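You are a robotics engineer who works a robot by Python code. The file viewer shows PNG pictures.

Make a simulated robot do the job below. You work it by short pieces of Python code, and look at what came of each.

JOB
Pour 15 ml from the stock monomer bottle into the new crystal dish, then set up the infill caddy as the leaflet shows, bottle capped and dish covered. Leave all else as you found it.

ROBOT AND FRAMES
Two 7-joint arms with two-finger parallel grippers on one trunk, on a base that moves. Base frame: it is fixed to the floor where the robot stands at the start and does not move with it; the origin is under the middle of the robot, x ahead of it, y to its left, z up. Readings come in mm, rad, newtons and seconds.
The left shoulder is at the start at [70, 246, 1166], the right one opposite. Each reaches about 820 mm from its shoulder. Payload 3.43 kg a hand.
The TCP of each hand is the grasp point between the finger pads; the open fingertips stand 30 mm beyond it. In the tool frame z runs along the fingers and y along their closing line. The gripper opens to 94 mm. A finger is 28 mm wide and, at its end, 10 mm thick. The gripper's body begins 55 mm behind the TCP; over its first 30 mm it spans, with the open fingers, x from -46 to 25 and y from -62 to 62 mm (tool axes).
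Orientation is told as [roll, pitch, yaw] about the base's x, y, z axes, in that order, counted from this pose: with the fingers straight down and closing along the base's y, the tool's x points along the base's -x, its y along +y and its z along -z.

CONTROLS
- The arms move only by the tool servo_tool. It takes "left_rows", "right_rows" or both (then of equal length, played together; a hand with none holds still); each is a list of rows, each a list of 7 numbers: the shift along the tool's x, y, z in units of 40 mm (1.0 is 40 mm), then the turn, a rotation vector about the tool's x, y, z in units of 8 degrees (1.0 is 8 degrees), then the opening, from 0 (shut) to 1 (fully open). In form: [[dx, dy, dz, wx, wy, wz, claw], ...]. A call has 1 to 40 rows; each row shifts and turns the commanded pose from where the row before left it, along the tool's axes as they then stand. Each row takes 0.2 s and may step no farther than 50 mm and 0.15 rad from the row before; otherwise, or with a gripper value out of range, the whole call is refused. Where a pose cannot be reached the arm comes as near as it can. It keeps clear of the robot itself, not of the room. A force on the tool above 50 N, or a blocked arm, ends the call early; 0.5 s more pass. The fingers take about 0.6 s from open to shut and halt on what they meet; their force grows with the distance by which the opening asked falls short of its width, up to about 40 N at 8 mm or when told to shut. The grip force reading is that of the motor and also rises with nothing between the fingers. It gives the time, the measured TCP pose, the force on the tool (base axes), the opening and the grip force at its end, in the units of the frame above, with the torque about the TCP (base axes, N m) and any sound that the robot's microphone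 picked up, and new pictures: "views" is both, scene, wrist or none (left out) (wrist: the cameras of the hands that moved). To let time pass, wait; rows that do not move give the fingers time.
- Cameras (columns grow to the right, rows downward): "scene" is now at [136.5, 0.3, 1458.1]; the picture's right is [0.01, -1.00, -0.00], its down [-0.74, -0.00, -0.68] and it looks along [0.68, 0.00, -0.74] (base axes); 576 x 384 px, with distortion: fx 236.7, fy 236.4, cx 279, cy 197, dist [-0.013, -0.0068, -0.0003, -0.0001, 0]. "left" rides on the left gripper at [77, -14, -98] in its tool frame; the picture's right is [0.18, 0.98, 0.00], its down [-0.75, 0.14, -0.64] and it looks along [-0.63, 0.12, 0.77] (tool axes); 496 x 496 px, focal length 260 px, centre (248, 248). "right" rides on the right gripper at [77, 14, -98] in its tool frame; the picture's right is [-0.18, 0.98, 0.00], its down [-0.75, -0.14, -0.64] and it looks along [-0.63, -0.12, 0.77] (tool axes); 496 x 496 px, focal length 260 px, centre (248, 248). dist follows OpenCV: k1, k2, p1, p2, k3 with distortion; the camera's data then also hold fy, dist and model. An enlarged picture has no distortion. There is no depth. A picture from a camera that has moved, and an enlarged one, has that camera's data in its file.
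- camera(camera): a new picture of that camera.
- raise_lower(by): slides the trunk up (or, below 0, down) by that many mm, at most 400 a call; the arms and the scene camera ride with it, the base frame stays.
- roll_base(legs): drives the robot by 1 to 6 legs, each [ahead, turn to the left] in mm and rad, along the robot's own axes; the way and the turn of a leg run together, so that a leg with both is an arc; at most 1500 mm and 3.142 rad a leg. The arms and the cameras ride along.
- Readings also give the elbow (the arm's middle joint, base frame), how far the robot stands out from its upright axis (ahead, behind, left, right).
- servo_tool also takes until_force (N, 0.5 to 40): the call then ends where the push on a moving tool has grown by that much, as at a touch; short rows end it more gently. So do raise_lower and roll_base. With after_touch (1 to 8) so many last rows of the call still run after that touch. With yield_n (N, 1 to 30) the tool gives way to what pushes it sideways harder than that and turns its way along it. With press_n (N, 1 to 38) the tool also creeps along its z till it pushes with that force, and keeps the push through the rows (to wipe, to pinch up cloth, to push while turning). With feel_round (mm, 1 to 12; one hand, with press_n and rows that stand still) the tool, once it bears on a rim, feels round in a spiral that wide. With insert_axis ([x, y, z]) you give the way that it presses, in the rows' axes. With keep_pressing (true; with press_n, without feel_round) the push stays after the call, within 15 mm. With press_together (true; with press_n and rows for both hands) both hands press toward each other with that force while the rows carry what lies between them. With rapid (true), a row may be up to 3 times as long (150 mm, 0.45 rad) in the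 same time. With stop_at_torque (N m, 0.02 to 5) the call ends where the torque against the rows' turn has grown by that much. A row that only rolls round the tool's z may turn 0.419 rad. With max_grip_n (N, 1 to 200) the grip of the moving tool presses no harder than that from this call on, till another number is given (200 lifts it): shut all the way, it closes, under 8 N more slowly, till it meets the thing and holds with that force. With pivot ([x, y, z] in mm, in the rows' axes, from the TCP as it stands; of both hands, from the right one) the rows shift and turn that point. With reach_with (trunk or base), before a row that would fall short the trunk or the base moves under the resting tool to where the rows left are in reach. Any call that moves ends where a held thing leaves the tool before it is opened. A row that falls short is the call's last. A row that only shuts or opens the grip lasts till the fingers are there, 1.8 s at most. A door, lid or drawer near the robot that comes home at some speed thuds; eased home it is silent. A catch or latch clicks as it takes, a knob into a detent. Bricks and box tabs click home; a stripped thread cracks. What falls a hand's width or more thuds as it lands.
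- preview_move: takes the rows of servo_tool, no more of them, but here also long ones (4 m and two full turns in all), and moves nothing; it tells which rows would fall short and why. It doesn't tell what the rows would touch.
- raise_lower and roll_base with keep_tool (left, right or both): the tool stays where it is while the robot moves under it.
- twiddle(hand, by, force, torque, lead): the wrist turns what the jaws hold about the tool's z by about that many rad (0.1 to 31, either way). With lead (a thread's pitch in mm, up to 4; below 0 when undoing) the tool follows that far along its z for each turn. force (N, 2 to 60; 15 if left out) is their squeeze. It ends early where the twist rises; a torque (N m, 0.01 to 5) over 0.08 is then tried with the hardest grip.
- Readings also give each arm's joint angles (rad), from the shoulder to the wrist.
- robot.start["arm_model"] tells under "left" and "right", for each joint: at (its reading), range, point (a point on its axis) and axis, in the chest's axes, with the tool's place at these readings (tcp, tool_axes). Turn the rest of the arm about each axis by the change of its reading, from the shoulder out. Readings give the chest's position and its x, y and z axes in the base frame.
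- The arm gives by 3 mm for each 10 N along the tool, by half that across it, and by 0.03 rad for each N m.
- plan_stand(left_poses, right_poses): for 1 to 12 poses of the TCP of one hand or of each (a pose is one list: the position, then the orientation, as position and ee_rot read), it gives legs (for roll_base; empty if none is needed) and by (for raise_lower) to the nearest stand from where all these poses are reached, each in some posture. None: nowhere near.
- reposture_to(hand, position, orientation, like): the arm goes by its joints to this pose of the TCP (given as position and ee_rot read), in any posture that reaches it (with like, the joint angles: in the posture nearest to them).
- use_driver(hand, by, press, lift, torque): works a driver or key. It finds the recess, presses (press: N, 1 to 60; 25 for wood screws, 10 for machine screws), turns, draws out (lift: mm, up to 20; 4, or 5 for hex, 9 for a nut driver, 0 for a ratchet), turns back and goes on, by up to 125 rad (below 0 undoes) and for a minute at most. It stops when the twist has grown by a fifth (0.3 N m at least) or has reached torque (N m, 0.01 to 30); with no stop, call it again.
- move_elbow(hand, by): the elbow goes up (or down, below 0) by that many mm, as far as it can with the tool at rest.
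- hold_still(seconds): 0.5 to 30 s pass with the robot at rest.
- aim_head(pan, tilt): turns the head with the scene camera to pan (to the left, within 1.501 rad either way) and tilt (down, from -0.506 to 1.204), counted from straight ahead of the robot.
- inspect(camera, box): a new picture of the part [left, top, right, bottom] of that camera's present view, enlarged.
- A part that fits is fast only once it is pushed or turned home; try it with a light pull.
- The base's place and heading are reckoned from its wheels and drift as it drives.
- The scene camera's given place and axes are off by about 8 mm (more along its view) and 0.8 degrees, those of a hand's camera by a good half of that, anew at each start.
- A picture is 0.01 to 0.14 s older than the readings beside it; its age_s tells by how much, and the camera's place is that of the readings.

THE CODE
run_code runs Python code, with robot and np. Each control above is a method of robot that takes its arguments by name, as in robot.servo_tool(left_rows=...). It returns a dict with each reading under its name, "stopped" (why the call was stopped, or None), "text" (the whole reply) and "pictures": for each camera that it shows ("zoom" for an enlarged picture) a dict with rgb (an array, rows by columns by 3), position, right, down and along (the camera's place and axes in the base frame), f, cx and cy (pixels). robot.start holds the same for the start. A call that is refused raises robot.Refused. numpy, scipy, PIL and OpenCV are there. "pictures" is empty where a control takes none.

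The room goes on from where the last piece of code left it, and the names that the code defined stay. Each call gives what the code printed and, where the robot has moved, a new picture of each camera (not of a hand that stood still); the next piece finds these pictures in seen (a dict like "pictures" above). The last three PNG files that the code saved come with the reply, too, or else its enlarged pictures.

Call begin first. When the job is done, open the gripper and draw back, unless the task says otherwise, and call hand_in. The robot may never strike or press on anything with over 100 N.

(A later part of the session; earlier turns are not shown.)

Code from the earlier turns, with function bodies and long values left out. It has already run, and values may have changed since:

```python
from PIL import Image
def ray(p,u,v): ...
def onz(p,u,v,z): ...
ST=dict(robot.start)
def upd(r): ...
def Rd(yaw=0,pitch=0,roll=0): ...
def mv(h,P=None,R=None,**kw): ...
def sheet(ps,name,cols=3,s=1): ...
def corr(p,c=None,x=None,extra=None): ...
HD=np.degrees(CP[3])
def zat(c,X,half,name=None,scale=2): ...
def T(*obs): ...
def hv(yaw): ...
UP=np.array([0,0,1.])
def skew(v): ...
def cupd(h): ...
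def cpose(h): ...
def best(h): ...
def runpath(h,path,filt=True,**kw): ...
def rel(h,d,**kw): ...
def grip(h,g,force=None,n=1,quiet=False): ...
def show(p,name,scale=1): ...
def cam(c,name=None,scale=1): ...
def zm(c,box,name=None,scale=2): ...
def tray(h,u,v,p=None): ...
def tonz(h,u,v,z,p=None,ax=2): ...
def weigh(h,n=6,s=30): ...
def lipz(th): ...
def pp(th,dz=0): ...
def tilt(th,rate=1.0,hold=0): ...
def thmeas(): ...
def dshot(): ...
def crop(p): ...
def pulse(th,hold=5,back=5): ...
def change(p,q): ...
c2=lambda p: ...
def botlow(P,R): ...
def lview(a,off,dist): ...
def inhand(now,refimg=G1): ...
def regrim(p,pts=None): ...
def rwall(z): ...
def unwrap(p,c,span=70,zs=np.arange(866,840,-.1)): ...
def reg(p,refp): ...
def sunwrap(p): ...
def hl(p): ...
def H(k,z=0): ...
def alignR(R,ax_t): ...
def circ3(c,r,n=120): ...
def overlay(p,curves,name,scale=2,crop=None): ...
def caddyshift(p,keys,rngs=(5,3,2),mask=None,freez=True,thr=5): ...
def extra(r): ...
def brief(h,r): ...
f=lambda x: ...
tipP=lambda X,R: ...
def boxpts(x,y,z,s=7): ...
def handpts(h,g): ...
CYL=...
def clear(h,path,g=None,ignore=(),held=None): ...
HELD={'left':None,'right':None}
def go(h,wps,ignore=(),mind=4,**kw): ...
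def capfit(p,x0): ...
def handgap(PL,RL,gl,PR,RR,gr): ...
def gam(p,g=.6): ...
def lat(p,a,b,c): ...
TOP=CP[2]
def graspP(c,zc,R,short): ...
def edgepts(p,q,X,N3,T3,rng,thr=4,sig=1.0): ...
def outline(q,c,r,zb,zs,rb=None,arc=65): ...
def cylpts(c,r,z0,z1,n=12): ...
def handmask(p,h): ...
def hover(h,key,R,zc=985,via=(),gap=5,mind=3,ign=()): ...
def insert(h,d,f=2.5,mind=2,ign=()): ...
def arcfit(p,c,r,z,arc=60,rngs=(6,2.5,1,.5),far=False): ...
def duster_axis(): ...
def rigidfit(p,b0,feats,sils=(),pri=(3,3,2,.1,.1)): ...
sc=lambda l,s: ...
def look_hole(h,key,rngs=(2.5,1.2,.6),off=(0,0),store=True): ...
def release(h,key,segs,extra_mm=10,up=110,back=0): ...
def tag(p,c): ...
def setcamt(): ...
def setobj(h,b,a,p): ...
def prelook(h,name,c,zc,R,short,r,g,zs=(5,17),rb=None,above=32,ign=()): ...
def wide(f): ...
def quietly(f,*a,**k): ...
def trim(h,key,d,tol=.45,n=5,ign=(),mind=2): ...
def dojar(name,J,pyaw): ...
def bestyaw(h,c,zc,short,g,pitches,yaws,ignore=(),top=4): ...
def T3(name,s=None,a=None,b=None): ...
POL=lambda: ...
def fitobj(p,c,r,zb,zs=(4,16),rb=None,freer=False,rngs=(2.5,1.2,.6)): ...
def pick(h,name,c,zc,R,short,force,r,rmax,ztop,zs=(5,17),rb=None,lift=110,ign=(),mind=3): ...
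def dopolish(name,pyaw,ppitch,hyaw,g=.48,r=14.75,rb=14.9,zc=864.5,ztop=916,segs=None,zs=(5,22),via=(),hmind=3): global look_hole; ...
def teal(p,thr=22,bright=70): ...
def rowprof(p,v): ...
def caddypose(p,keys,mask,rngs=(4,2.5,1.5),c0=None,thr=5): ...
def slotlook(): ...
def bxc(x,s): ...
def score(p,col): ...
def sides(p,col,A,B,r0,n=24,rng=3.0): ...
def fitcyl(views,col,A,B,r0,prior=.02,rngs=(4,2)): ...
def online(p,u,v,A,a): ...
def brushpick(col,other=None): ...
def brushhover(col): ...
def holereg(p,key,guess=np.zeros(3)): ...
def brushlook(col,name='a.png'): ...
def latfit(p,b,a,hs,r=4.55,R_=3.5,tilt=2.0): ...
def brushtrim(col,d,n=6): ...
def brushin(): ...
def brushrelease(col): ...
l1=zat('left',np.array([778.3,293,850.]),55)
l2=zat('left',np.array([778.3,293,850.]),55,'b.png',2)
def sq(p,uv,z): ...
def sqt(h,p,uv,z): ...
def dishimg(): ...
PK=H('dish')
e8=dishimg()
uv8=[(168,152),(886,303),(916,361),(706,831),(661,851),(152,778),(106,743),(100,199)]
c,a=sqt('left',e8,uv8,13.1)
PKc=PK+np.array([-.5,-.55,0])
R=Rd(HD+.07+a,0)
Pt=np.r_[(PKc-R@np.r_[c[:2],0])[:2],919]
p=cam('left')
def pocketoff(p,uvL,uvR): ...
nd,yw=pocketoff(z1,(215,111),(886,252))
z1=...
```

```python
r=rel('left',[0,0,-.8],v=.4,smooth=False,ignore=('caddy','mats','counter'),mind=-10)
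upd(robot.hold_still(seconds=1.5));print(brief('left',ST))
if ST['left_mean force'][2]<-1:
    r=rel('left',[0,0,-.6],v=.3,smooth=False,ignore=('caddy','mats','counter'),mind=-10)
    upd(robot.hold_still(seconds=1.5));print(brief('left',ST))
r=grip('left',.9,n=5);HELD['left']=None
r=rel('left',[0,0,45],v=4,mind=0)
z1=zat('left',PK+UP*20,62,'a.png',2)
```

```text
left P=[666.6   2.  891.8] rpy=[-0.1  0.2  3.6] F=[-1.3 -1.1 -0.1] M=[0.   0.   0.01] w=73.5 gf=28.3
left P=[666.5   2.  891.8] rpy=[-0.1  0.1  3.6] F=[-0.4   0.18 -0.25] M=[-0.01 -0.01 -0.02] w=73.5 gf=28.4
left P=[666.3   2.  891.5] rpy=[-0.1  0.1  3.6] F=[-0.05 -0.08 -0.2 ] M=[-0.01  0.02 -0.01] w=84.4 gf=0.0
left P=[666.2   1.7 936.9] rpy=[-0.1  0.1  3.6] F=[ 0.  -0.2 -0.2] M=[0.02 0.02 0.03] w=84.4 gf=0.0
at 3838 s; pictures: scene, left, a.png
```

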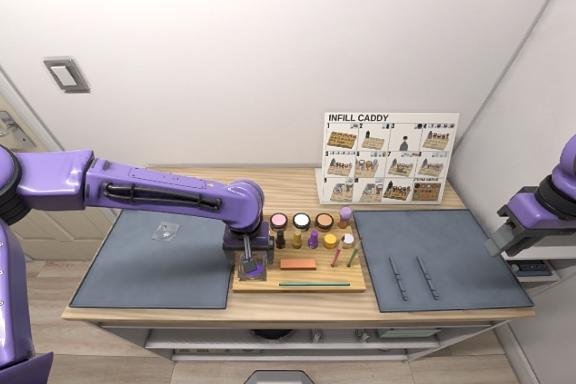

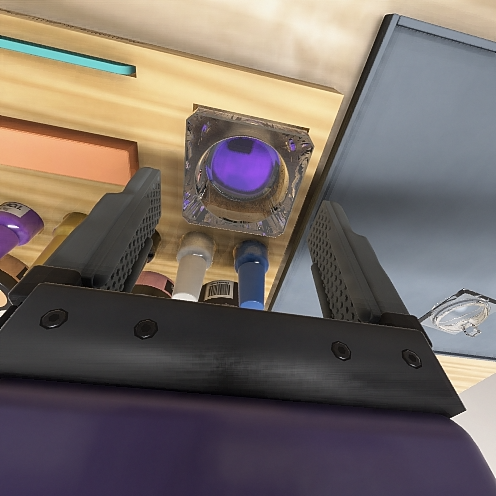

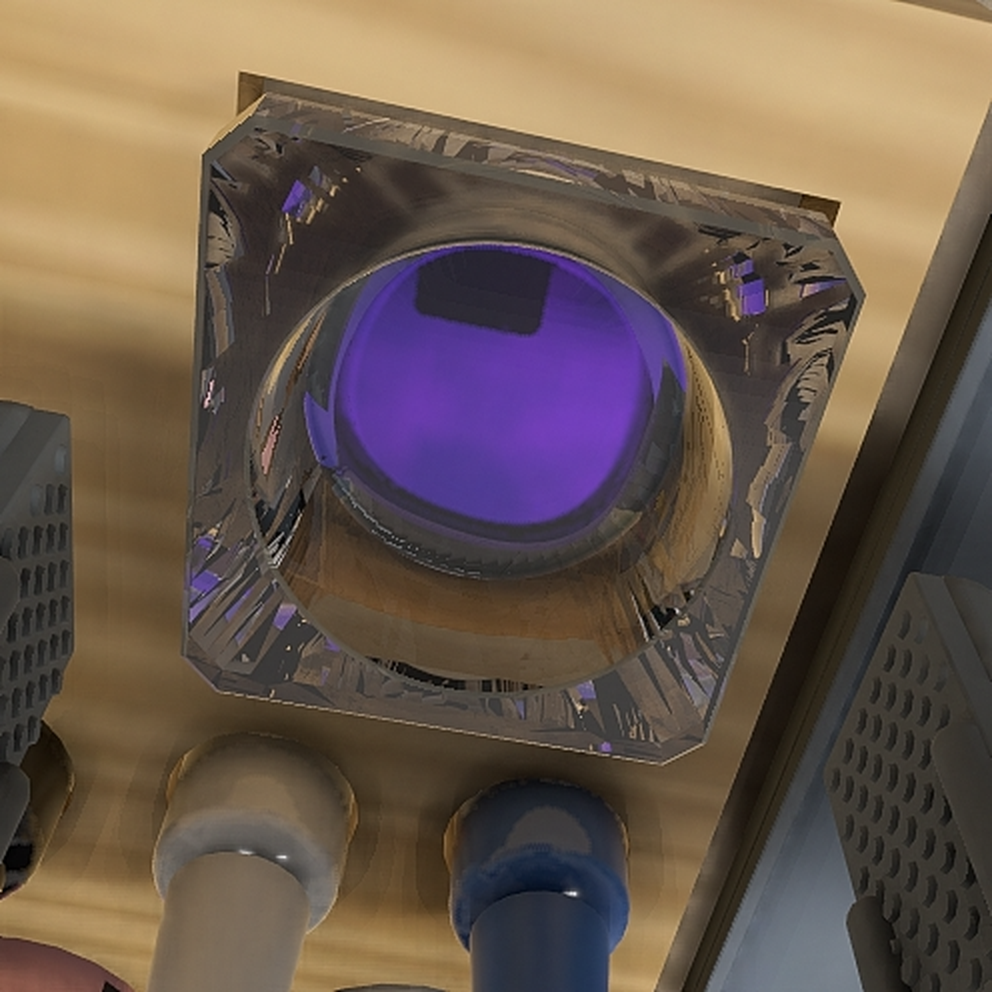

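```python
uv9=[(258,113),(840,239),(867,296),(704,746),(662,765),(218,691),(182,657),(202,154)]
DP,DYW=sq(z1,uv9,878.5);pocketoff(z1,(239,71),(840,203))
CYL['dish']=[(DP[0],DP[1],49,880)]
LC=np.array([778.0,292.5,850.])
go('left',[(np.array([660,60,975.]),Rd(HD,0)),(np.array([778,292.5,940.]),Rd(-8.5,0))],v=14,g=.6)
l3=zat('left',LC,52,'a.png',2)
l3k=zat('left',LC+UP*14,20,'b.png',2)
```

```text
c [666.36   1.83 878.5 ] yaw [3.61 3.39 3.45 3.8 ] w 73.98 73.77
pocket w 73.12 yaw 3.62 ctr [666.87   1.48 857.41] need [ 0.6  -0.13]
left P=[777.5 292.6 941.4] rpy=[-0.1 -0.2 -8.5] F=[-0.6 -0.2  0.3] M=[0.01 0.01 0.  ] w=56.0 gf=0.1
at 3845 s; pictures: scene, left, a.png, b.png
```

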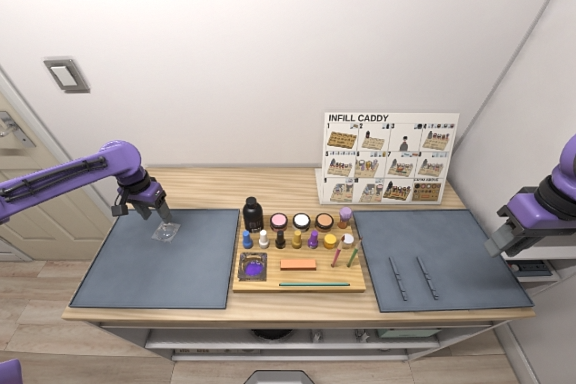

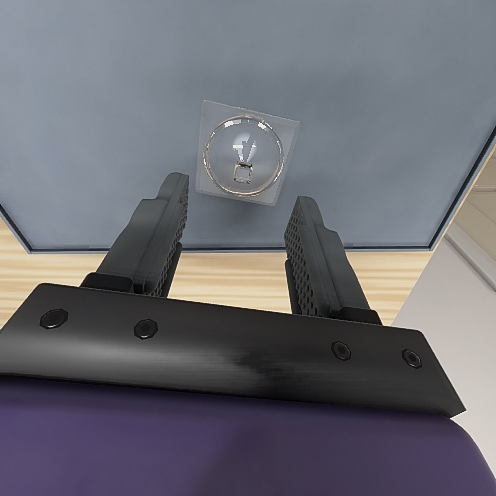

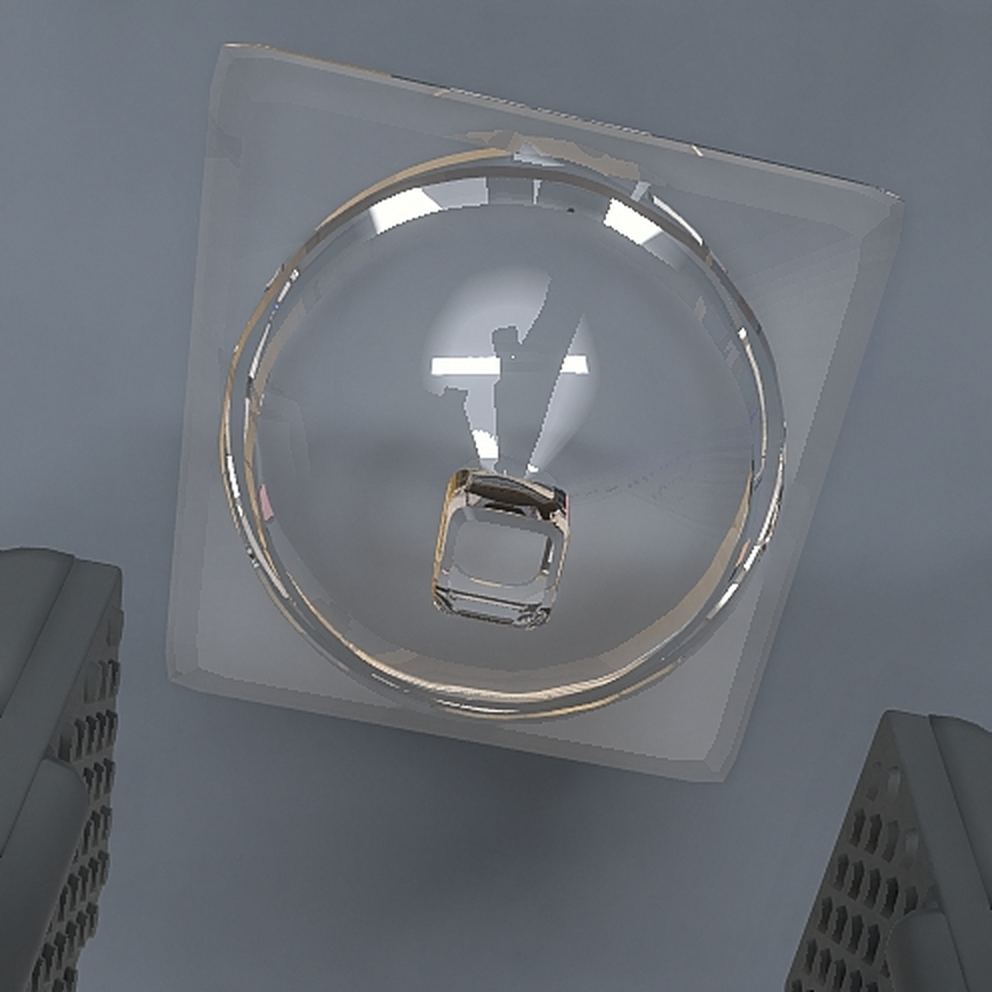

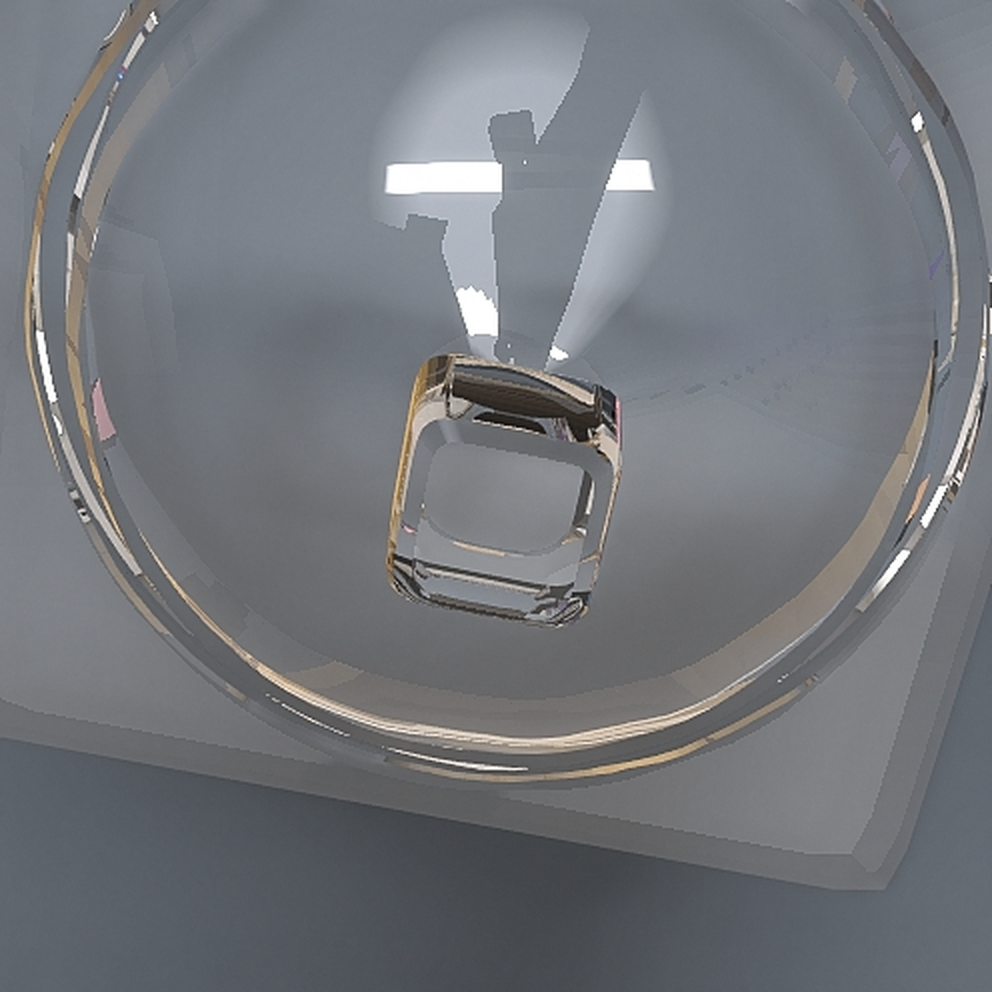

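```python
cs3=[(222,44),(903,197),(724,782),(168,681)];cs1=[(56,77),(776,250),(822,704),(268,590)]
X=np.array([T((l3,*a),(l1,*b)) for a,b in zip(cs3,cs1)])
def sq4(p,uv,z):
    pts=np.array([onz(corr(p),u/2,v/2,z) for u,v in uv]);an=[((np.degrees(np.arctan2(*(pts[(i+1)%4]-pts[i])[1::-1]))+45)%90)-45 for i in range(4)]
    print('c',pts.mean(0),'yaw',np.round(an,2),'side',[np.linalg.norm(pts[(i+1)%4]-pts[i]).round(2) for i in range(4)]);return pts.mean(0),np.mean(an)
for z in(842,843.5,845):LP,LYW=sq4(l3,cs3,z)
LP,LYW=sq4(l3,cs3,843.5)
# knob: intersect rays with the plane of its near face
def onpl(p,u,v,X0,n):
    o,d=ray(corr(p),u/2,v/2);return o+d*((X0-o)@n)/(d@n)
n=hv(LYW);C2=onz(corr(l2),729/2,351/2,843.7)
for nm,uv in(('bl',(402,572)),('br',(505,596)),('tl',(397,660)),('tr',(505,690))):
    Y=onpl(l2,*uv,LP-n*6.3,n);print(nm,Y,(Y-LP)@hv(LYW+90))
print('top far',onpl(l2,500,712,LP+n*6.0,n))
print('ring low',onpl(l2,330,207,LP-n*27,n), 'plate edge',onpl(l2,450,277,LP-n*33.5,n))
for z in(866,868,870):print(z,[onz(corr(l3k),u/2,v/2,z).round(1) for u,v in((403,490),(607,535),(510,425),(480,617))])
```

```text
[737.94 264.77 844.25] [0.53 0.53]
[747.92 330.57 844.25] [0.47 0.47]
[814.13 320.58 844.17] [0.8 0.8]
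[804.48 254.35 843.87] [0.54 0.54]
c [777.44 292.96 842.  ] yaw [-8.6  -8.38 -8.64 -8.88] side [np.float64(67.31), np.float64(68.05), np.float64(67.9), np.float64(68.0)]
c [776.84 292.96 843.5 ] yaw [-8.6  -8.38 -8.64 -8.88] side [np.float64(66.79), np.float64(67.52), np.float64(67.37), np.float64(67.47)]
c [776.25 292.97 845.  ] yaw [-8.6  -8.38 -8.64 -8.88] side [np.float64(66.27), np.float64(66.99), np.float64(66.85), np.float64(66.94)]
c [776.84 292.96 843.5 ] yaw [-8.6  -8.38 -8.64 -8.88] side [np.float64(66.79), np.float64(67.52), np.float64(67.37), np.float64(67.47)]
bl [769.76 288.25 861.95] -5.720242111110554
br [771.34 298.71 862.02] 4.8562139858241045
tl [769.79 288.46 870.84] -5.505355479033505
tr [771.47 299.56 871.47] 5.718029778297588
top far [782.93 293.09 871.15]
ring low [749.2  290.75 837.1 ] plate edge [744.82 305.22 843.07]
866 [array([777. , 287.2, 866. ]), array([779.2, 299.1, 866. ]), array([772.9, 293.2, 866. ]), array([784.7, 291.9, 866. ])]
868 [array([776.1, 287.3, 868. ]), array([778.2, 299. , 868. ]), array([772. , 293.2, 868. ]), array([783.7, 291.9, 868. ])]
870 [array([775.2, 287.4, 870. ]), array([777.3, 299. , 870. ]), array([771.2, 293.2, 870. ]), array([782.7, 291.9, 870. ])]
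at 3845 s; pictures: none, as the robot has not moved
```

```python
LP=np.array([776.5,293.1,843.7]);R=Rd(-8.6,0)
r=mv('left',np.r_[LP[:2],910],R,v=6,g=.3,ignore=('lid',),fix=1,quiet=True)
r=mv('left',np.r_[LP[:2],890.8],R,v=2,until_force=2,ignore=('lid',),fix=1)
l4=zat('left',LP+UP*10,52,'a.png',2)
s=zat('scene',LP+UP*15,50,'b.png',2)
```

```text
left P=[777.1 293.  890.4] rpy=[-0.1 -0.2 -8.5] F=[-0.1 -0.1 -0.1] M=[0.03 0.   0.02] w=27.6 gf=0.0
at 3851 s; pictures: scene, left, a.png, b.png
```

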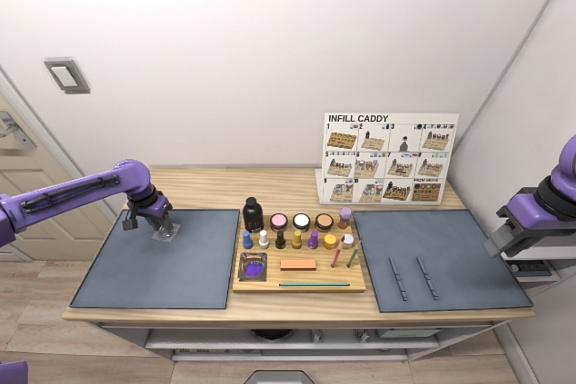

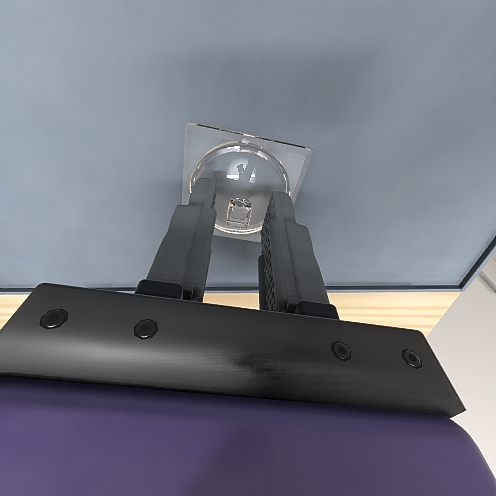

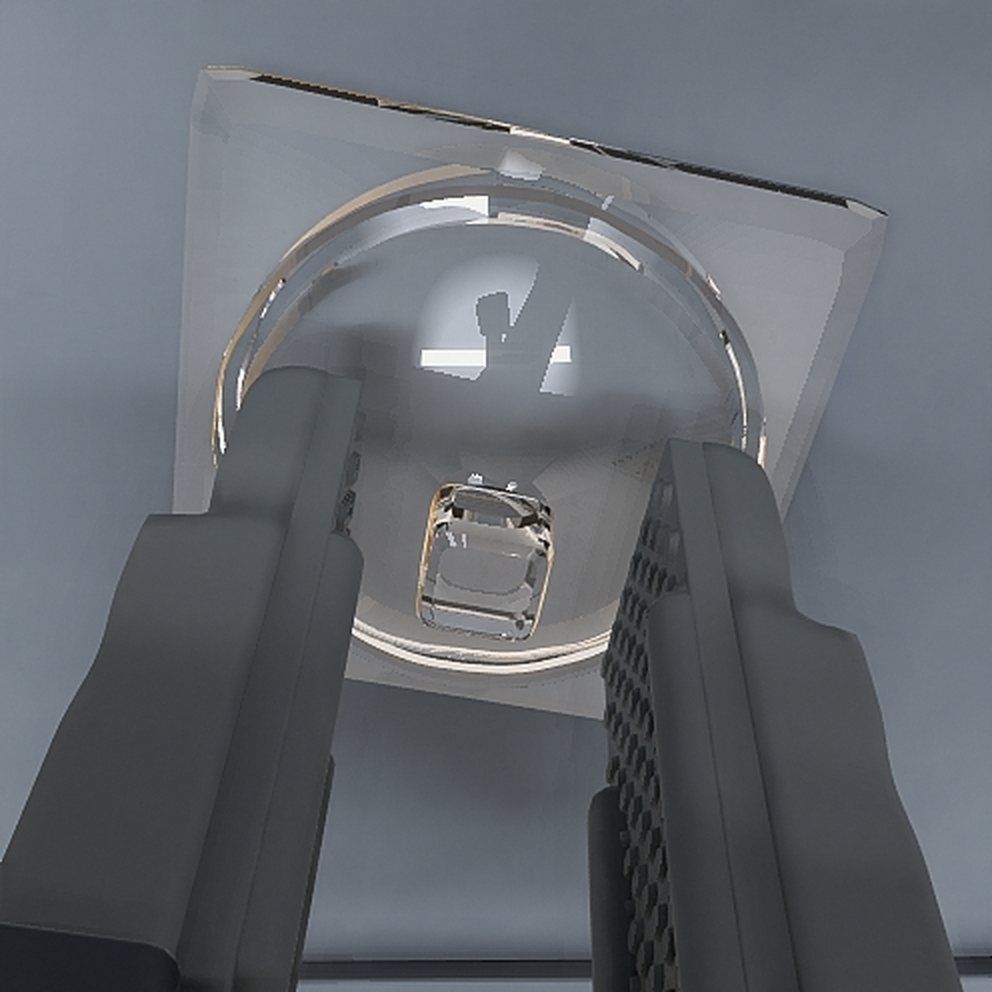

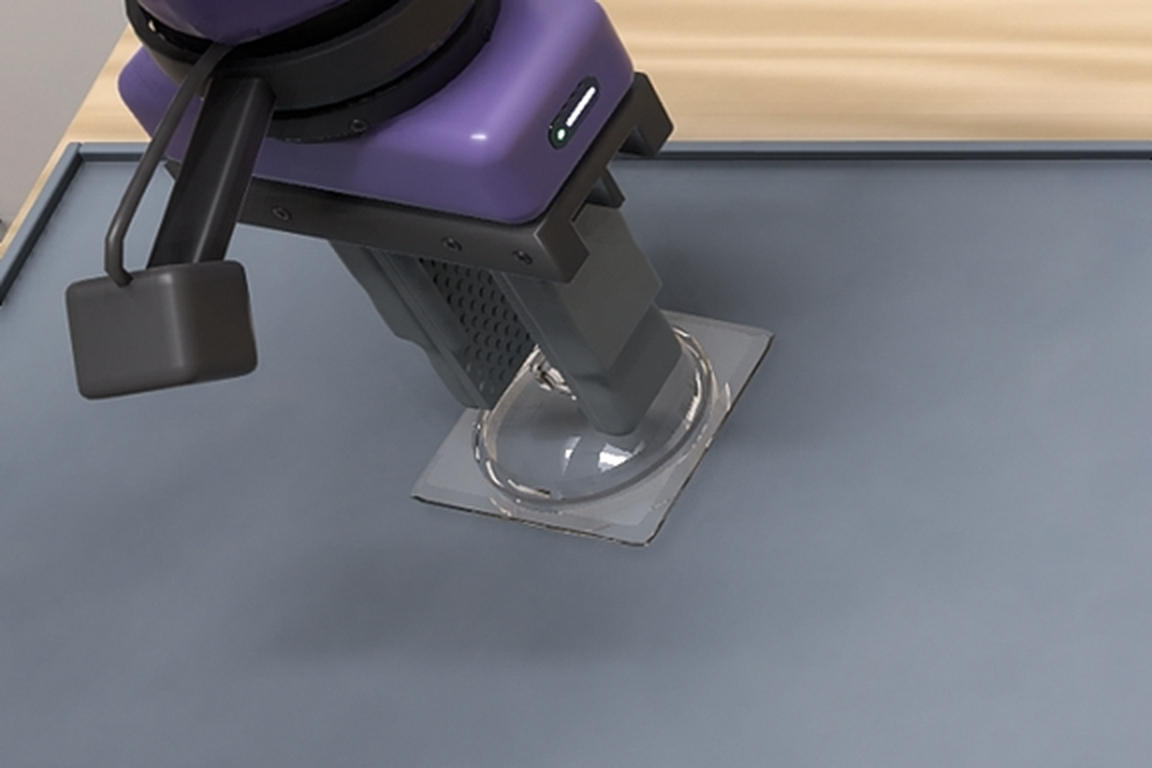

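```python
def lidimg():return zm('left',[158,100,328,270])
r=grip('left',0,force=20,n=1);r=grip('left',0,n=2)
f0=lidimg();z0=best('left')[0][2]
CYL.pop('lid');HELD['left']=np.vstack([boxpts((-34,34),(-34,34),(45,47)),cylpts((0,0),28,47,51)])
r=rel('left',[0,0,6],v=2,ignore=('mats','counter'))
upd(robot.hold_still(seconds=3));print(brief('left',ST))
f1=lidimg();sheet([f0,f1],'a.png',2,1.3);show(f1,'b.png',2)
```

```text
left P=[777.1 292.9 890.3] rpy=[ 0.1 -0.2 -8.5] F=[0.08 0.03 0.09] M=[-0.01  0.    0.  ] w=11.4 gf=17.6
left P=[777.2 292.9 890.3] rpy=[ 0.1 -0.1 -8.5] F=[-0.17  0.12  0.1 ] M=[ 0.03 -0.01  0.03] w=11.3 gf=18.0
left P=[776.6 293.2 896.2] rpy=[ 0.1 -0.2 -8.5] F=[ 0.1  0.  -0.5] M=[ 0.02 -0.02 -0.01] w=11.3 gf=17.7
left P=[776.5 293.2 896.2] rpy=[-0.1 -0.1 -8.5] F=[-0.01  0.1  -0.78] M=[-0.02  0.    0.  ] w=11.3 gf=17.9
at 3857 s; pictures: scene, left, a.png, b.png
```

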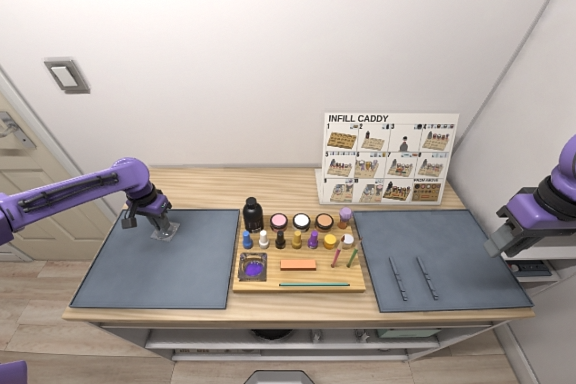

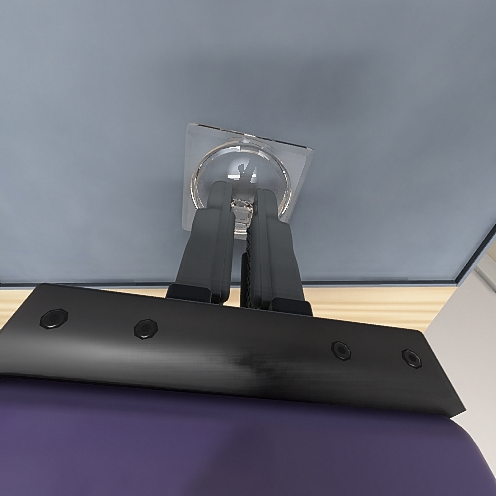

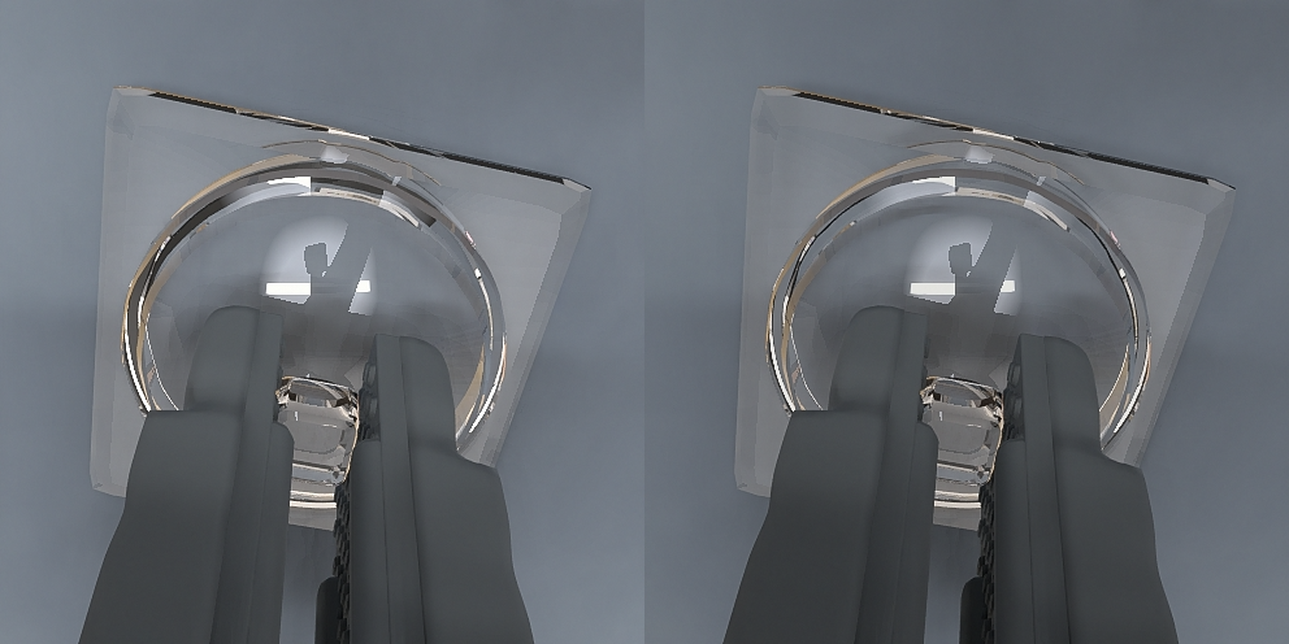

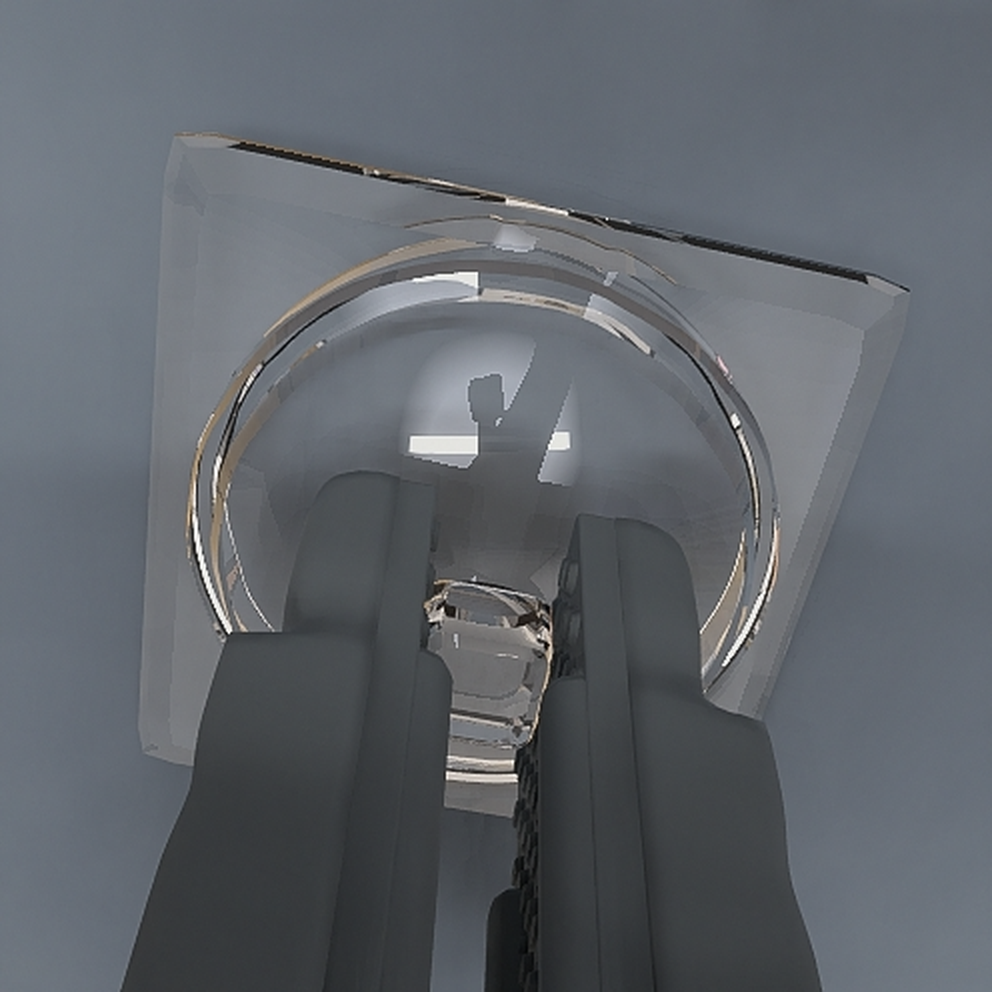

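```python
A,B,C_=[tonz('left',u/2,v/2,46.5,f1) for u,v in((176,132),(910,289),(141,753))]
lc=(B+C_)/2;print(A,B,C_,'ctr',lc,np.linalg.norm(B-A),np.linalg.norm(C_-A),np.degrees(np.arctan2(*(B-A)[1::-1])),np.degrees(np.arctan2(*(C_-A)[1::-1])))
la=np.mean([np.degrees(np.arctan2(*(B-A)[1::-1]))-90,(np.degrees(np.arctan2(*(C_-A)[1::-1]))+90)%180-90]);print(la)
R=Rd(DYW+la,0);Pt=np.r_[(DP-R@np.r_[lc[:2],0])[:2],942];print(Pt)
go('left',[(np.array([750,270,935.]),Rd(-6,0)),(np.array([662,130,948.]),R)],v=10,quiet=True)
r=mv('left',Pt,R,v=8,fix=1)
f2=lidimg();show(f2,'a.png',2);s=zat('scene',DP,60,'b.png',2)
```

```text
[ 34.38 -33.44  46.5 ] [34.13 33.61 46.5 ] [-33.33 -34.06  46.5 ] ctr [ 0.4  -0.22 46.5 ] 67.05519222021155 67.71433404540629 90.21350692676192 -179.481277575104
0.3661146758289604
[666.74   2.08 942.  ]
left P=[667.1   1.7 942.3] rpy=[-0.3 -0.1  3.9] F=[ 0.5  0.  -0.6] M=[ 0.01 -0.06 -0.02] w=11.3 gf=18.2
at 3868 s; pictures: scene, left, a.png, b.png
```

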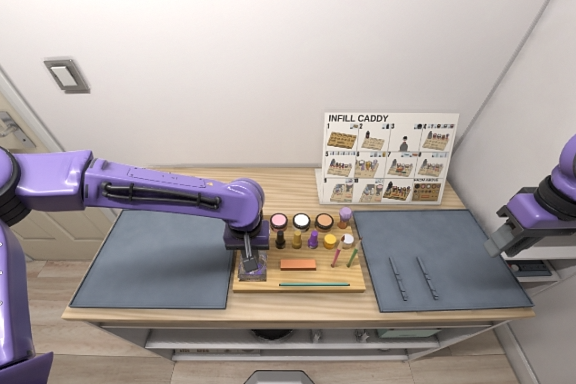

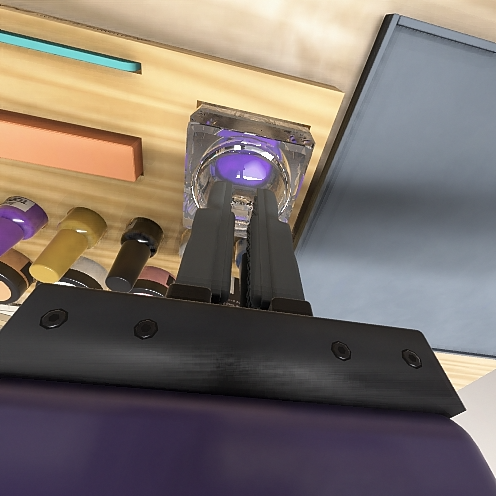

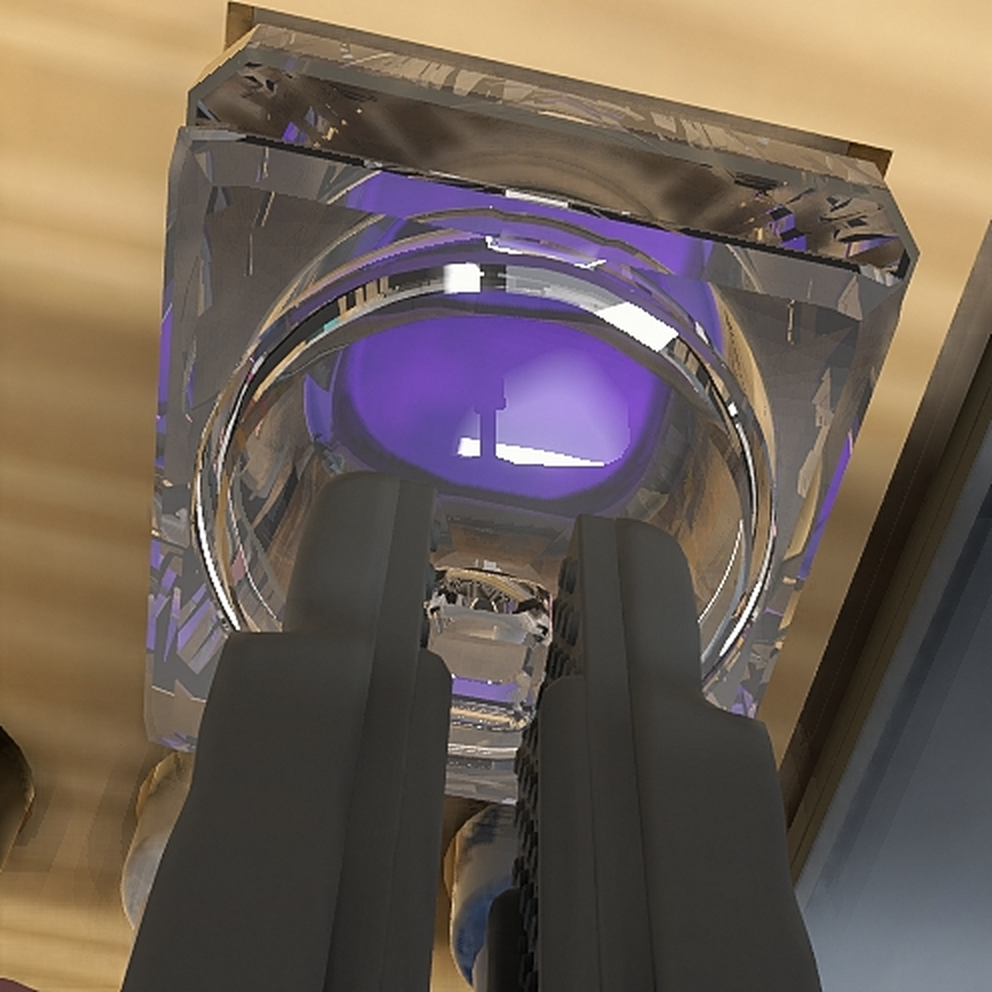

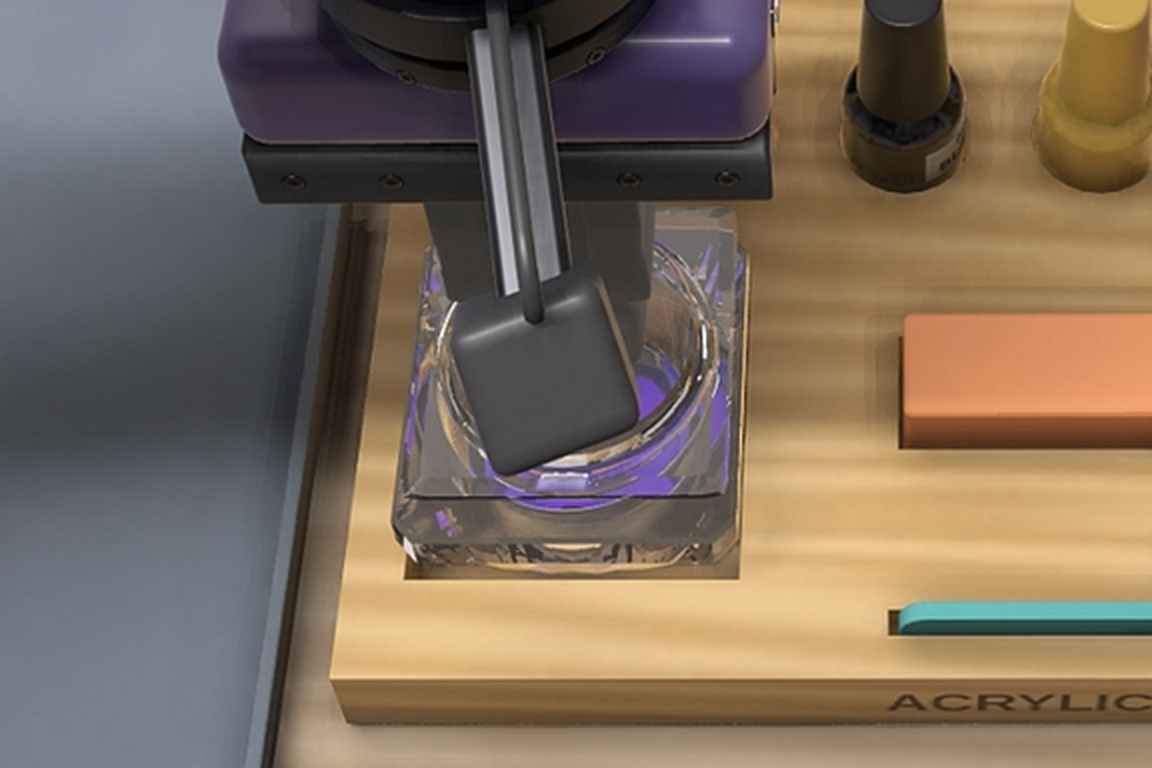

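```python
def lidtool(p,uv,side=67.3):
    best_=None
    for z in np.arange(44,54,.1):
        A,B,C_=[tonz('left',u/2,v/2,z,p) for u,v in uv];e=abs((np.linalg.norm(B-A)+np.linalg.norm(C_-A))/2-side)
        if best_ is None or e<best_[0]:best_=(e,z,A,B,C_)
    e,z,A,B,C_=best_;print('lid z',round(z,1),'ctr',(B+C_)/2,np.linalg.norm(B-A).round(2),np.linalg.norm(C_-A).round(2),np.degrees(np.arctan2(*(B-A)[1::-1])).round(2));return (B+C_)/2
def dishctr(p,uv):
    q=corr(p);X=np.array([onz(q,u/2,v/2,878.5) for u,v in uv]);d=X[2]-X[1];yw=np.degrees(np.arctan2(d[1],d[0]))-90
    m=(X[1]+X[2])/2;lat=(X.mean(0)-m)@hv(yw+90);ctr=m+hv(yw)*36.9+hv(yw+90)*lat;print('dish',ctr,round(yw,2),np.linalg.norm(X[3]-X[0]).round(2));return ctr
lidtool(f1,((176,132),(910,289),(141,753)),67.38)
lc=lidtool(f2,((180,127),(905,284),(145,742)),67.38)
dc=dishctr(f2,((189,92),(246,46),(884,183),(918,254)))
P,R=f2['tcp'];nd=(dc-(P+R@lc));print('need',nd)
if np.linalg.norm(nd[:2])<3:
    r=rel('left',[nd[0],nd[1],nd[2]+7],v=2,ignore=('dish',),until_force=2,fix=1)
    f3=lidimg();show(f3,'a.png',2)
```

```text
lid z 46.5 ctr [ 0.4  -0.22 46.5 ] 67.06 67.71 90.21
lid z 48.7 ctr [ 0.24 -0.18 48.7 ] 67.15 67.57 90.33
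dish [665.85   2.81 878.5 ] 4.17 73.76
need [ -1.25   1.57 -15.16]
left P=[665.6   2.9 933.9] rpy=[0.2 0.  4. ] F=[-0.2 -1.3  1.3] M=[-0.08  0.02  0.  ] w=11.3 gf=17.7
at 3870 s; pictures: scene, left, a.png
```

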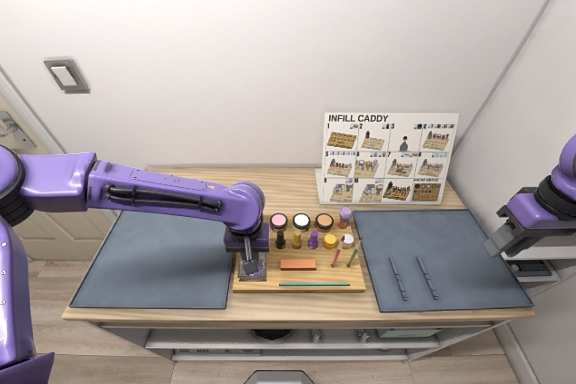

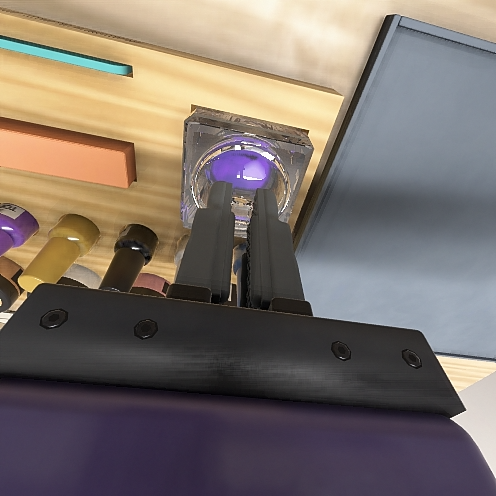

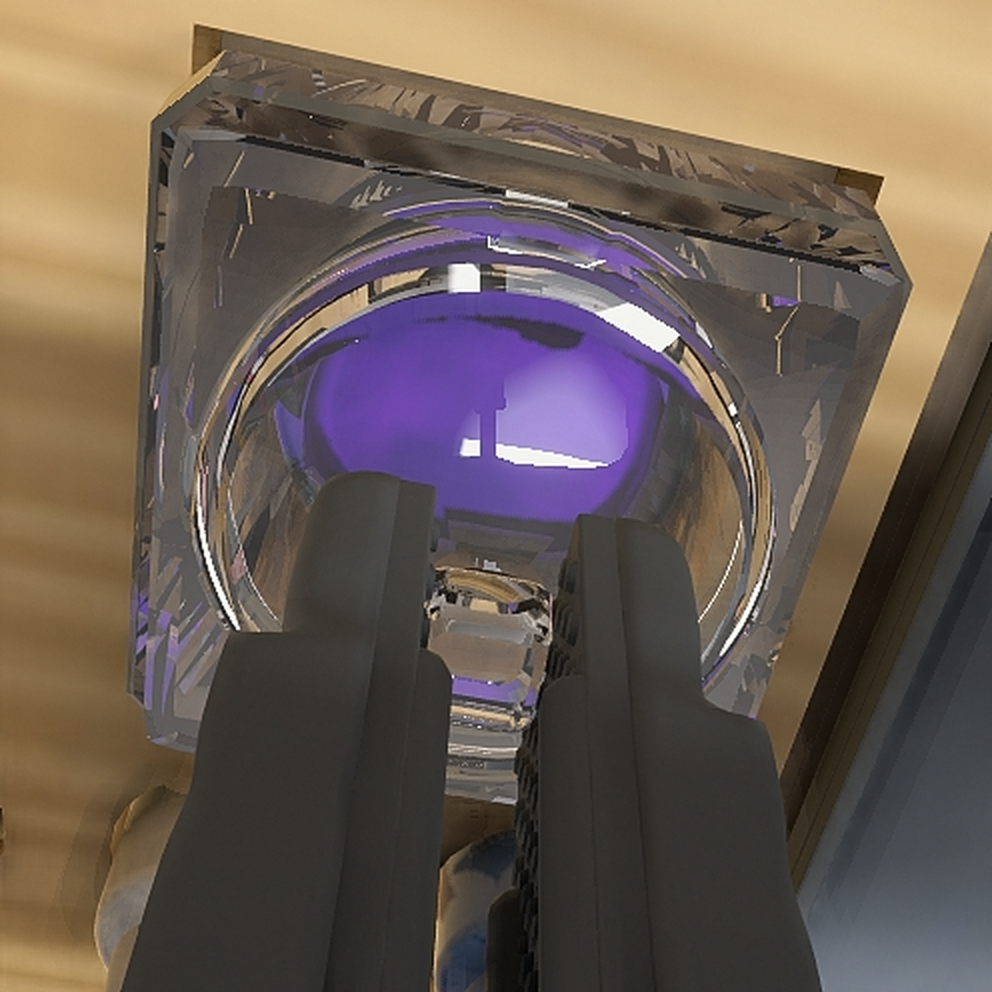

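```python
upd(robot.hold_still(seconds=1.5));print(brief('left',ST))
lc=lidtool(f3,((180,127),(905,284),(145,742)),67.38)
dc=dishctr(f3,((151,121),(210,74),(879,216),(913,286)))
P,R=f3['tcp'];nd=(dc-(P+R@lc));print('need',nd)
s=zat('scene',DP,45,'b.png',2)
```

```text
left P=[665.6   3.  933.9] rpy=[0.2 0.  4. ] F=[-0.01  0.37  2.74] M=[-0.01  0.05  0.02] w=11.3 gf=17.8
lid z 48.7 ctr [ 0.24 -0.18 48.7 ] 67.15 67.57 90.33
dish [665.27   3.08 878.5 ] 4.08 73.74
need [-0.23 -0.18 -6.63]
at 3872 s; pictures: scene, b.png
```

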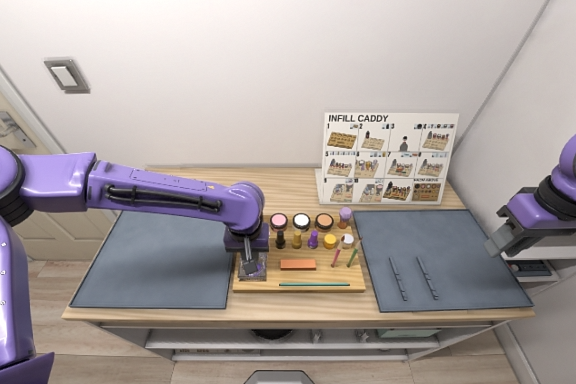

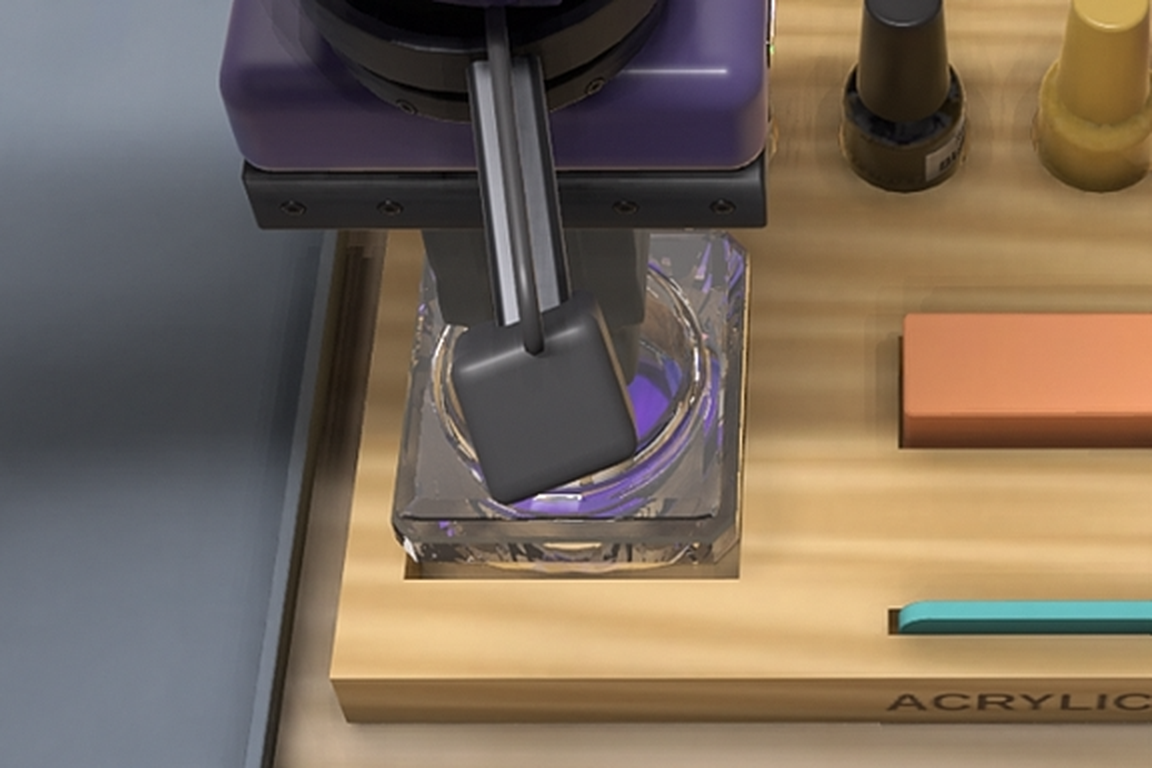

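```python
Ms=[];Fs=[]
for i in range(12):
    r=upd(robot.hold_still(seconds=.5));Ms.append(r['left_moment']);Fs.append(r['left_mean force'])
print('M',np.mean(Ms,0),np.std(Ms,0)/np.sqrt(12),'F',np.mean(Fs,0))
r=rel('left',[0,0,2.5],v=1,ignore=('dish',))
Ms0=[];Fs0=[]
for i in range(12):
    r=upd(robot.hold_still(seconds=.5));Ms0.append(r['left_moment']);Fs0.append(r['left_mean force'])
print('M0',np.mean(Ms0,0),'F0',np.mean(Fs0,0))
im=Image.fromarray(l2['rgb']).crop((60,70,380,230)).resize((1280,640),Image.LANCZOS);im.save('a.png')
q=corr(l2)
for z in(836,837,838,839,840,841):
    X=np.array([onz(q,u/2,v/2,z) for u,v in((190,212),(240,197),(330,207),(430,229),(530,266),(640,324))])
    print(z,np.hypot(*(X[:,:2]-LP[:2]).T).round(1))
f4=lidimg();show(f4,'b.png',2)
```

```text
M [-0.01  0.05 -0.01] [0.01 0.01 0.  ] F [0.04 0.3  2.81]
left P=[664.8   3.  935.8] rpy=[ 0.1 -0.1  4. ] F=[-0.1  0.2 -0.2] M=[ 0.   -0.01 -0.03] w=11.3 gf=17.6
M0 [-0.    0.01 -0.  ] F0 [ 0.05 -0.03 -0.64]
836 [28.7 27.2 25.1 24.7 24.3 24.2]
837 [29.1 28.5 27.2 27.2 26.9 26.4]
838 [29.8 30.  29.3 29.7 29.5 28.7]
839 [30.7 31.6 31.6 32.3 32.2 31.1]
840 [31.8 33.5 33.9 34.8 34.8 33.5]
841 [33.2 35.4 36.2 37.4 37.4 36. ]
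at 3885 s; pictures: scene, a.png, b.png
```

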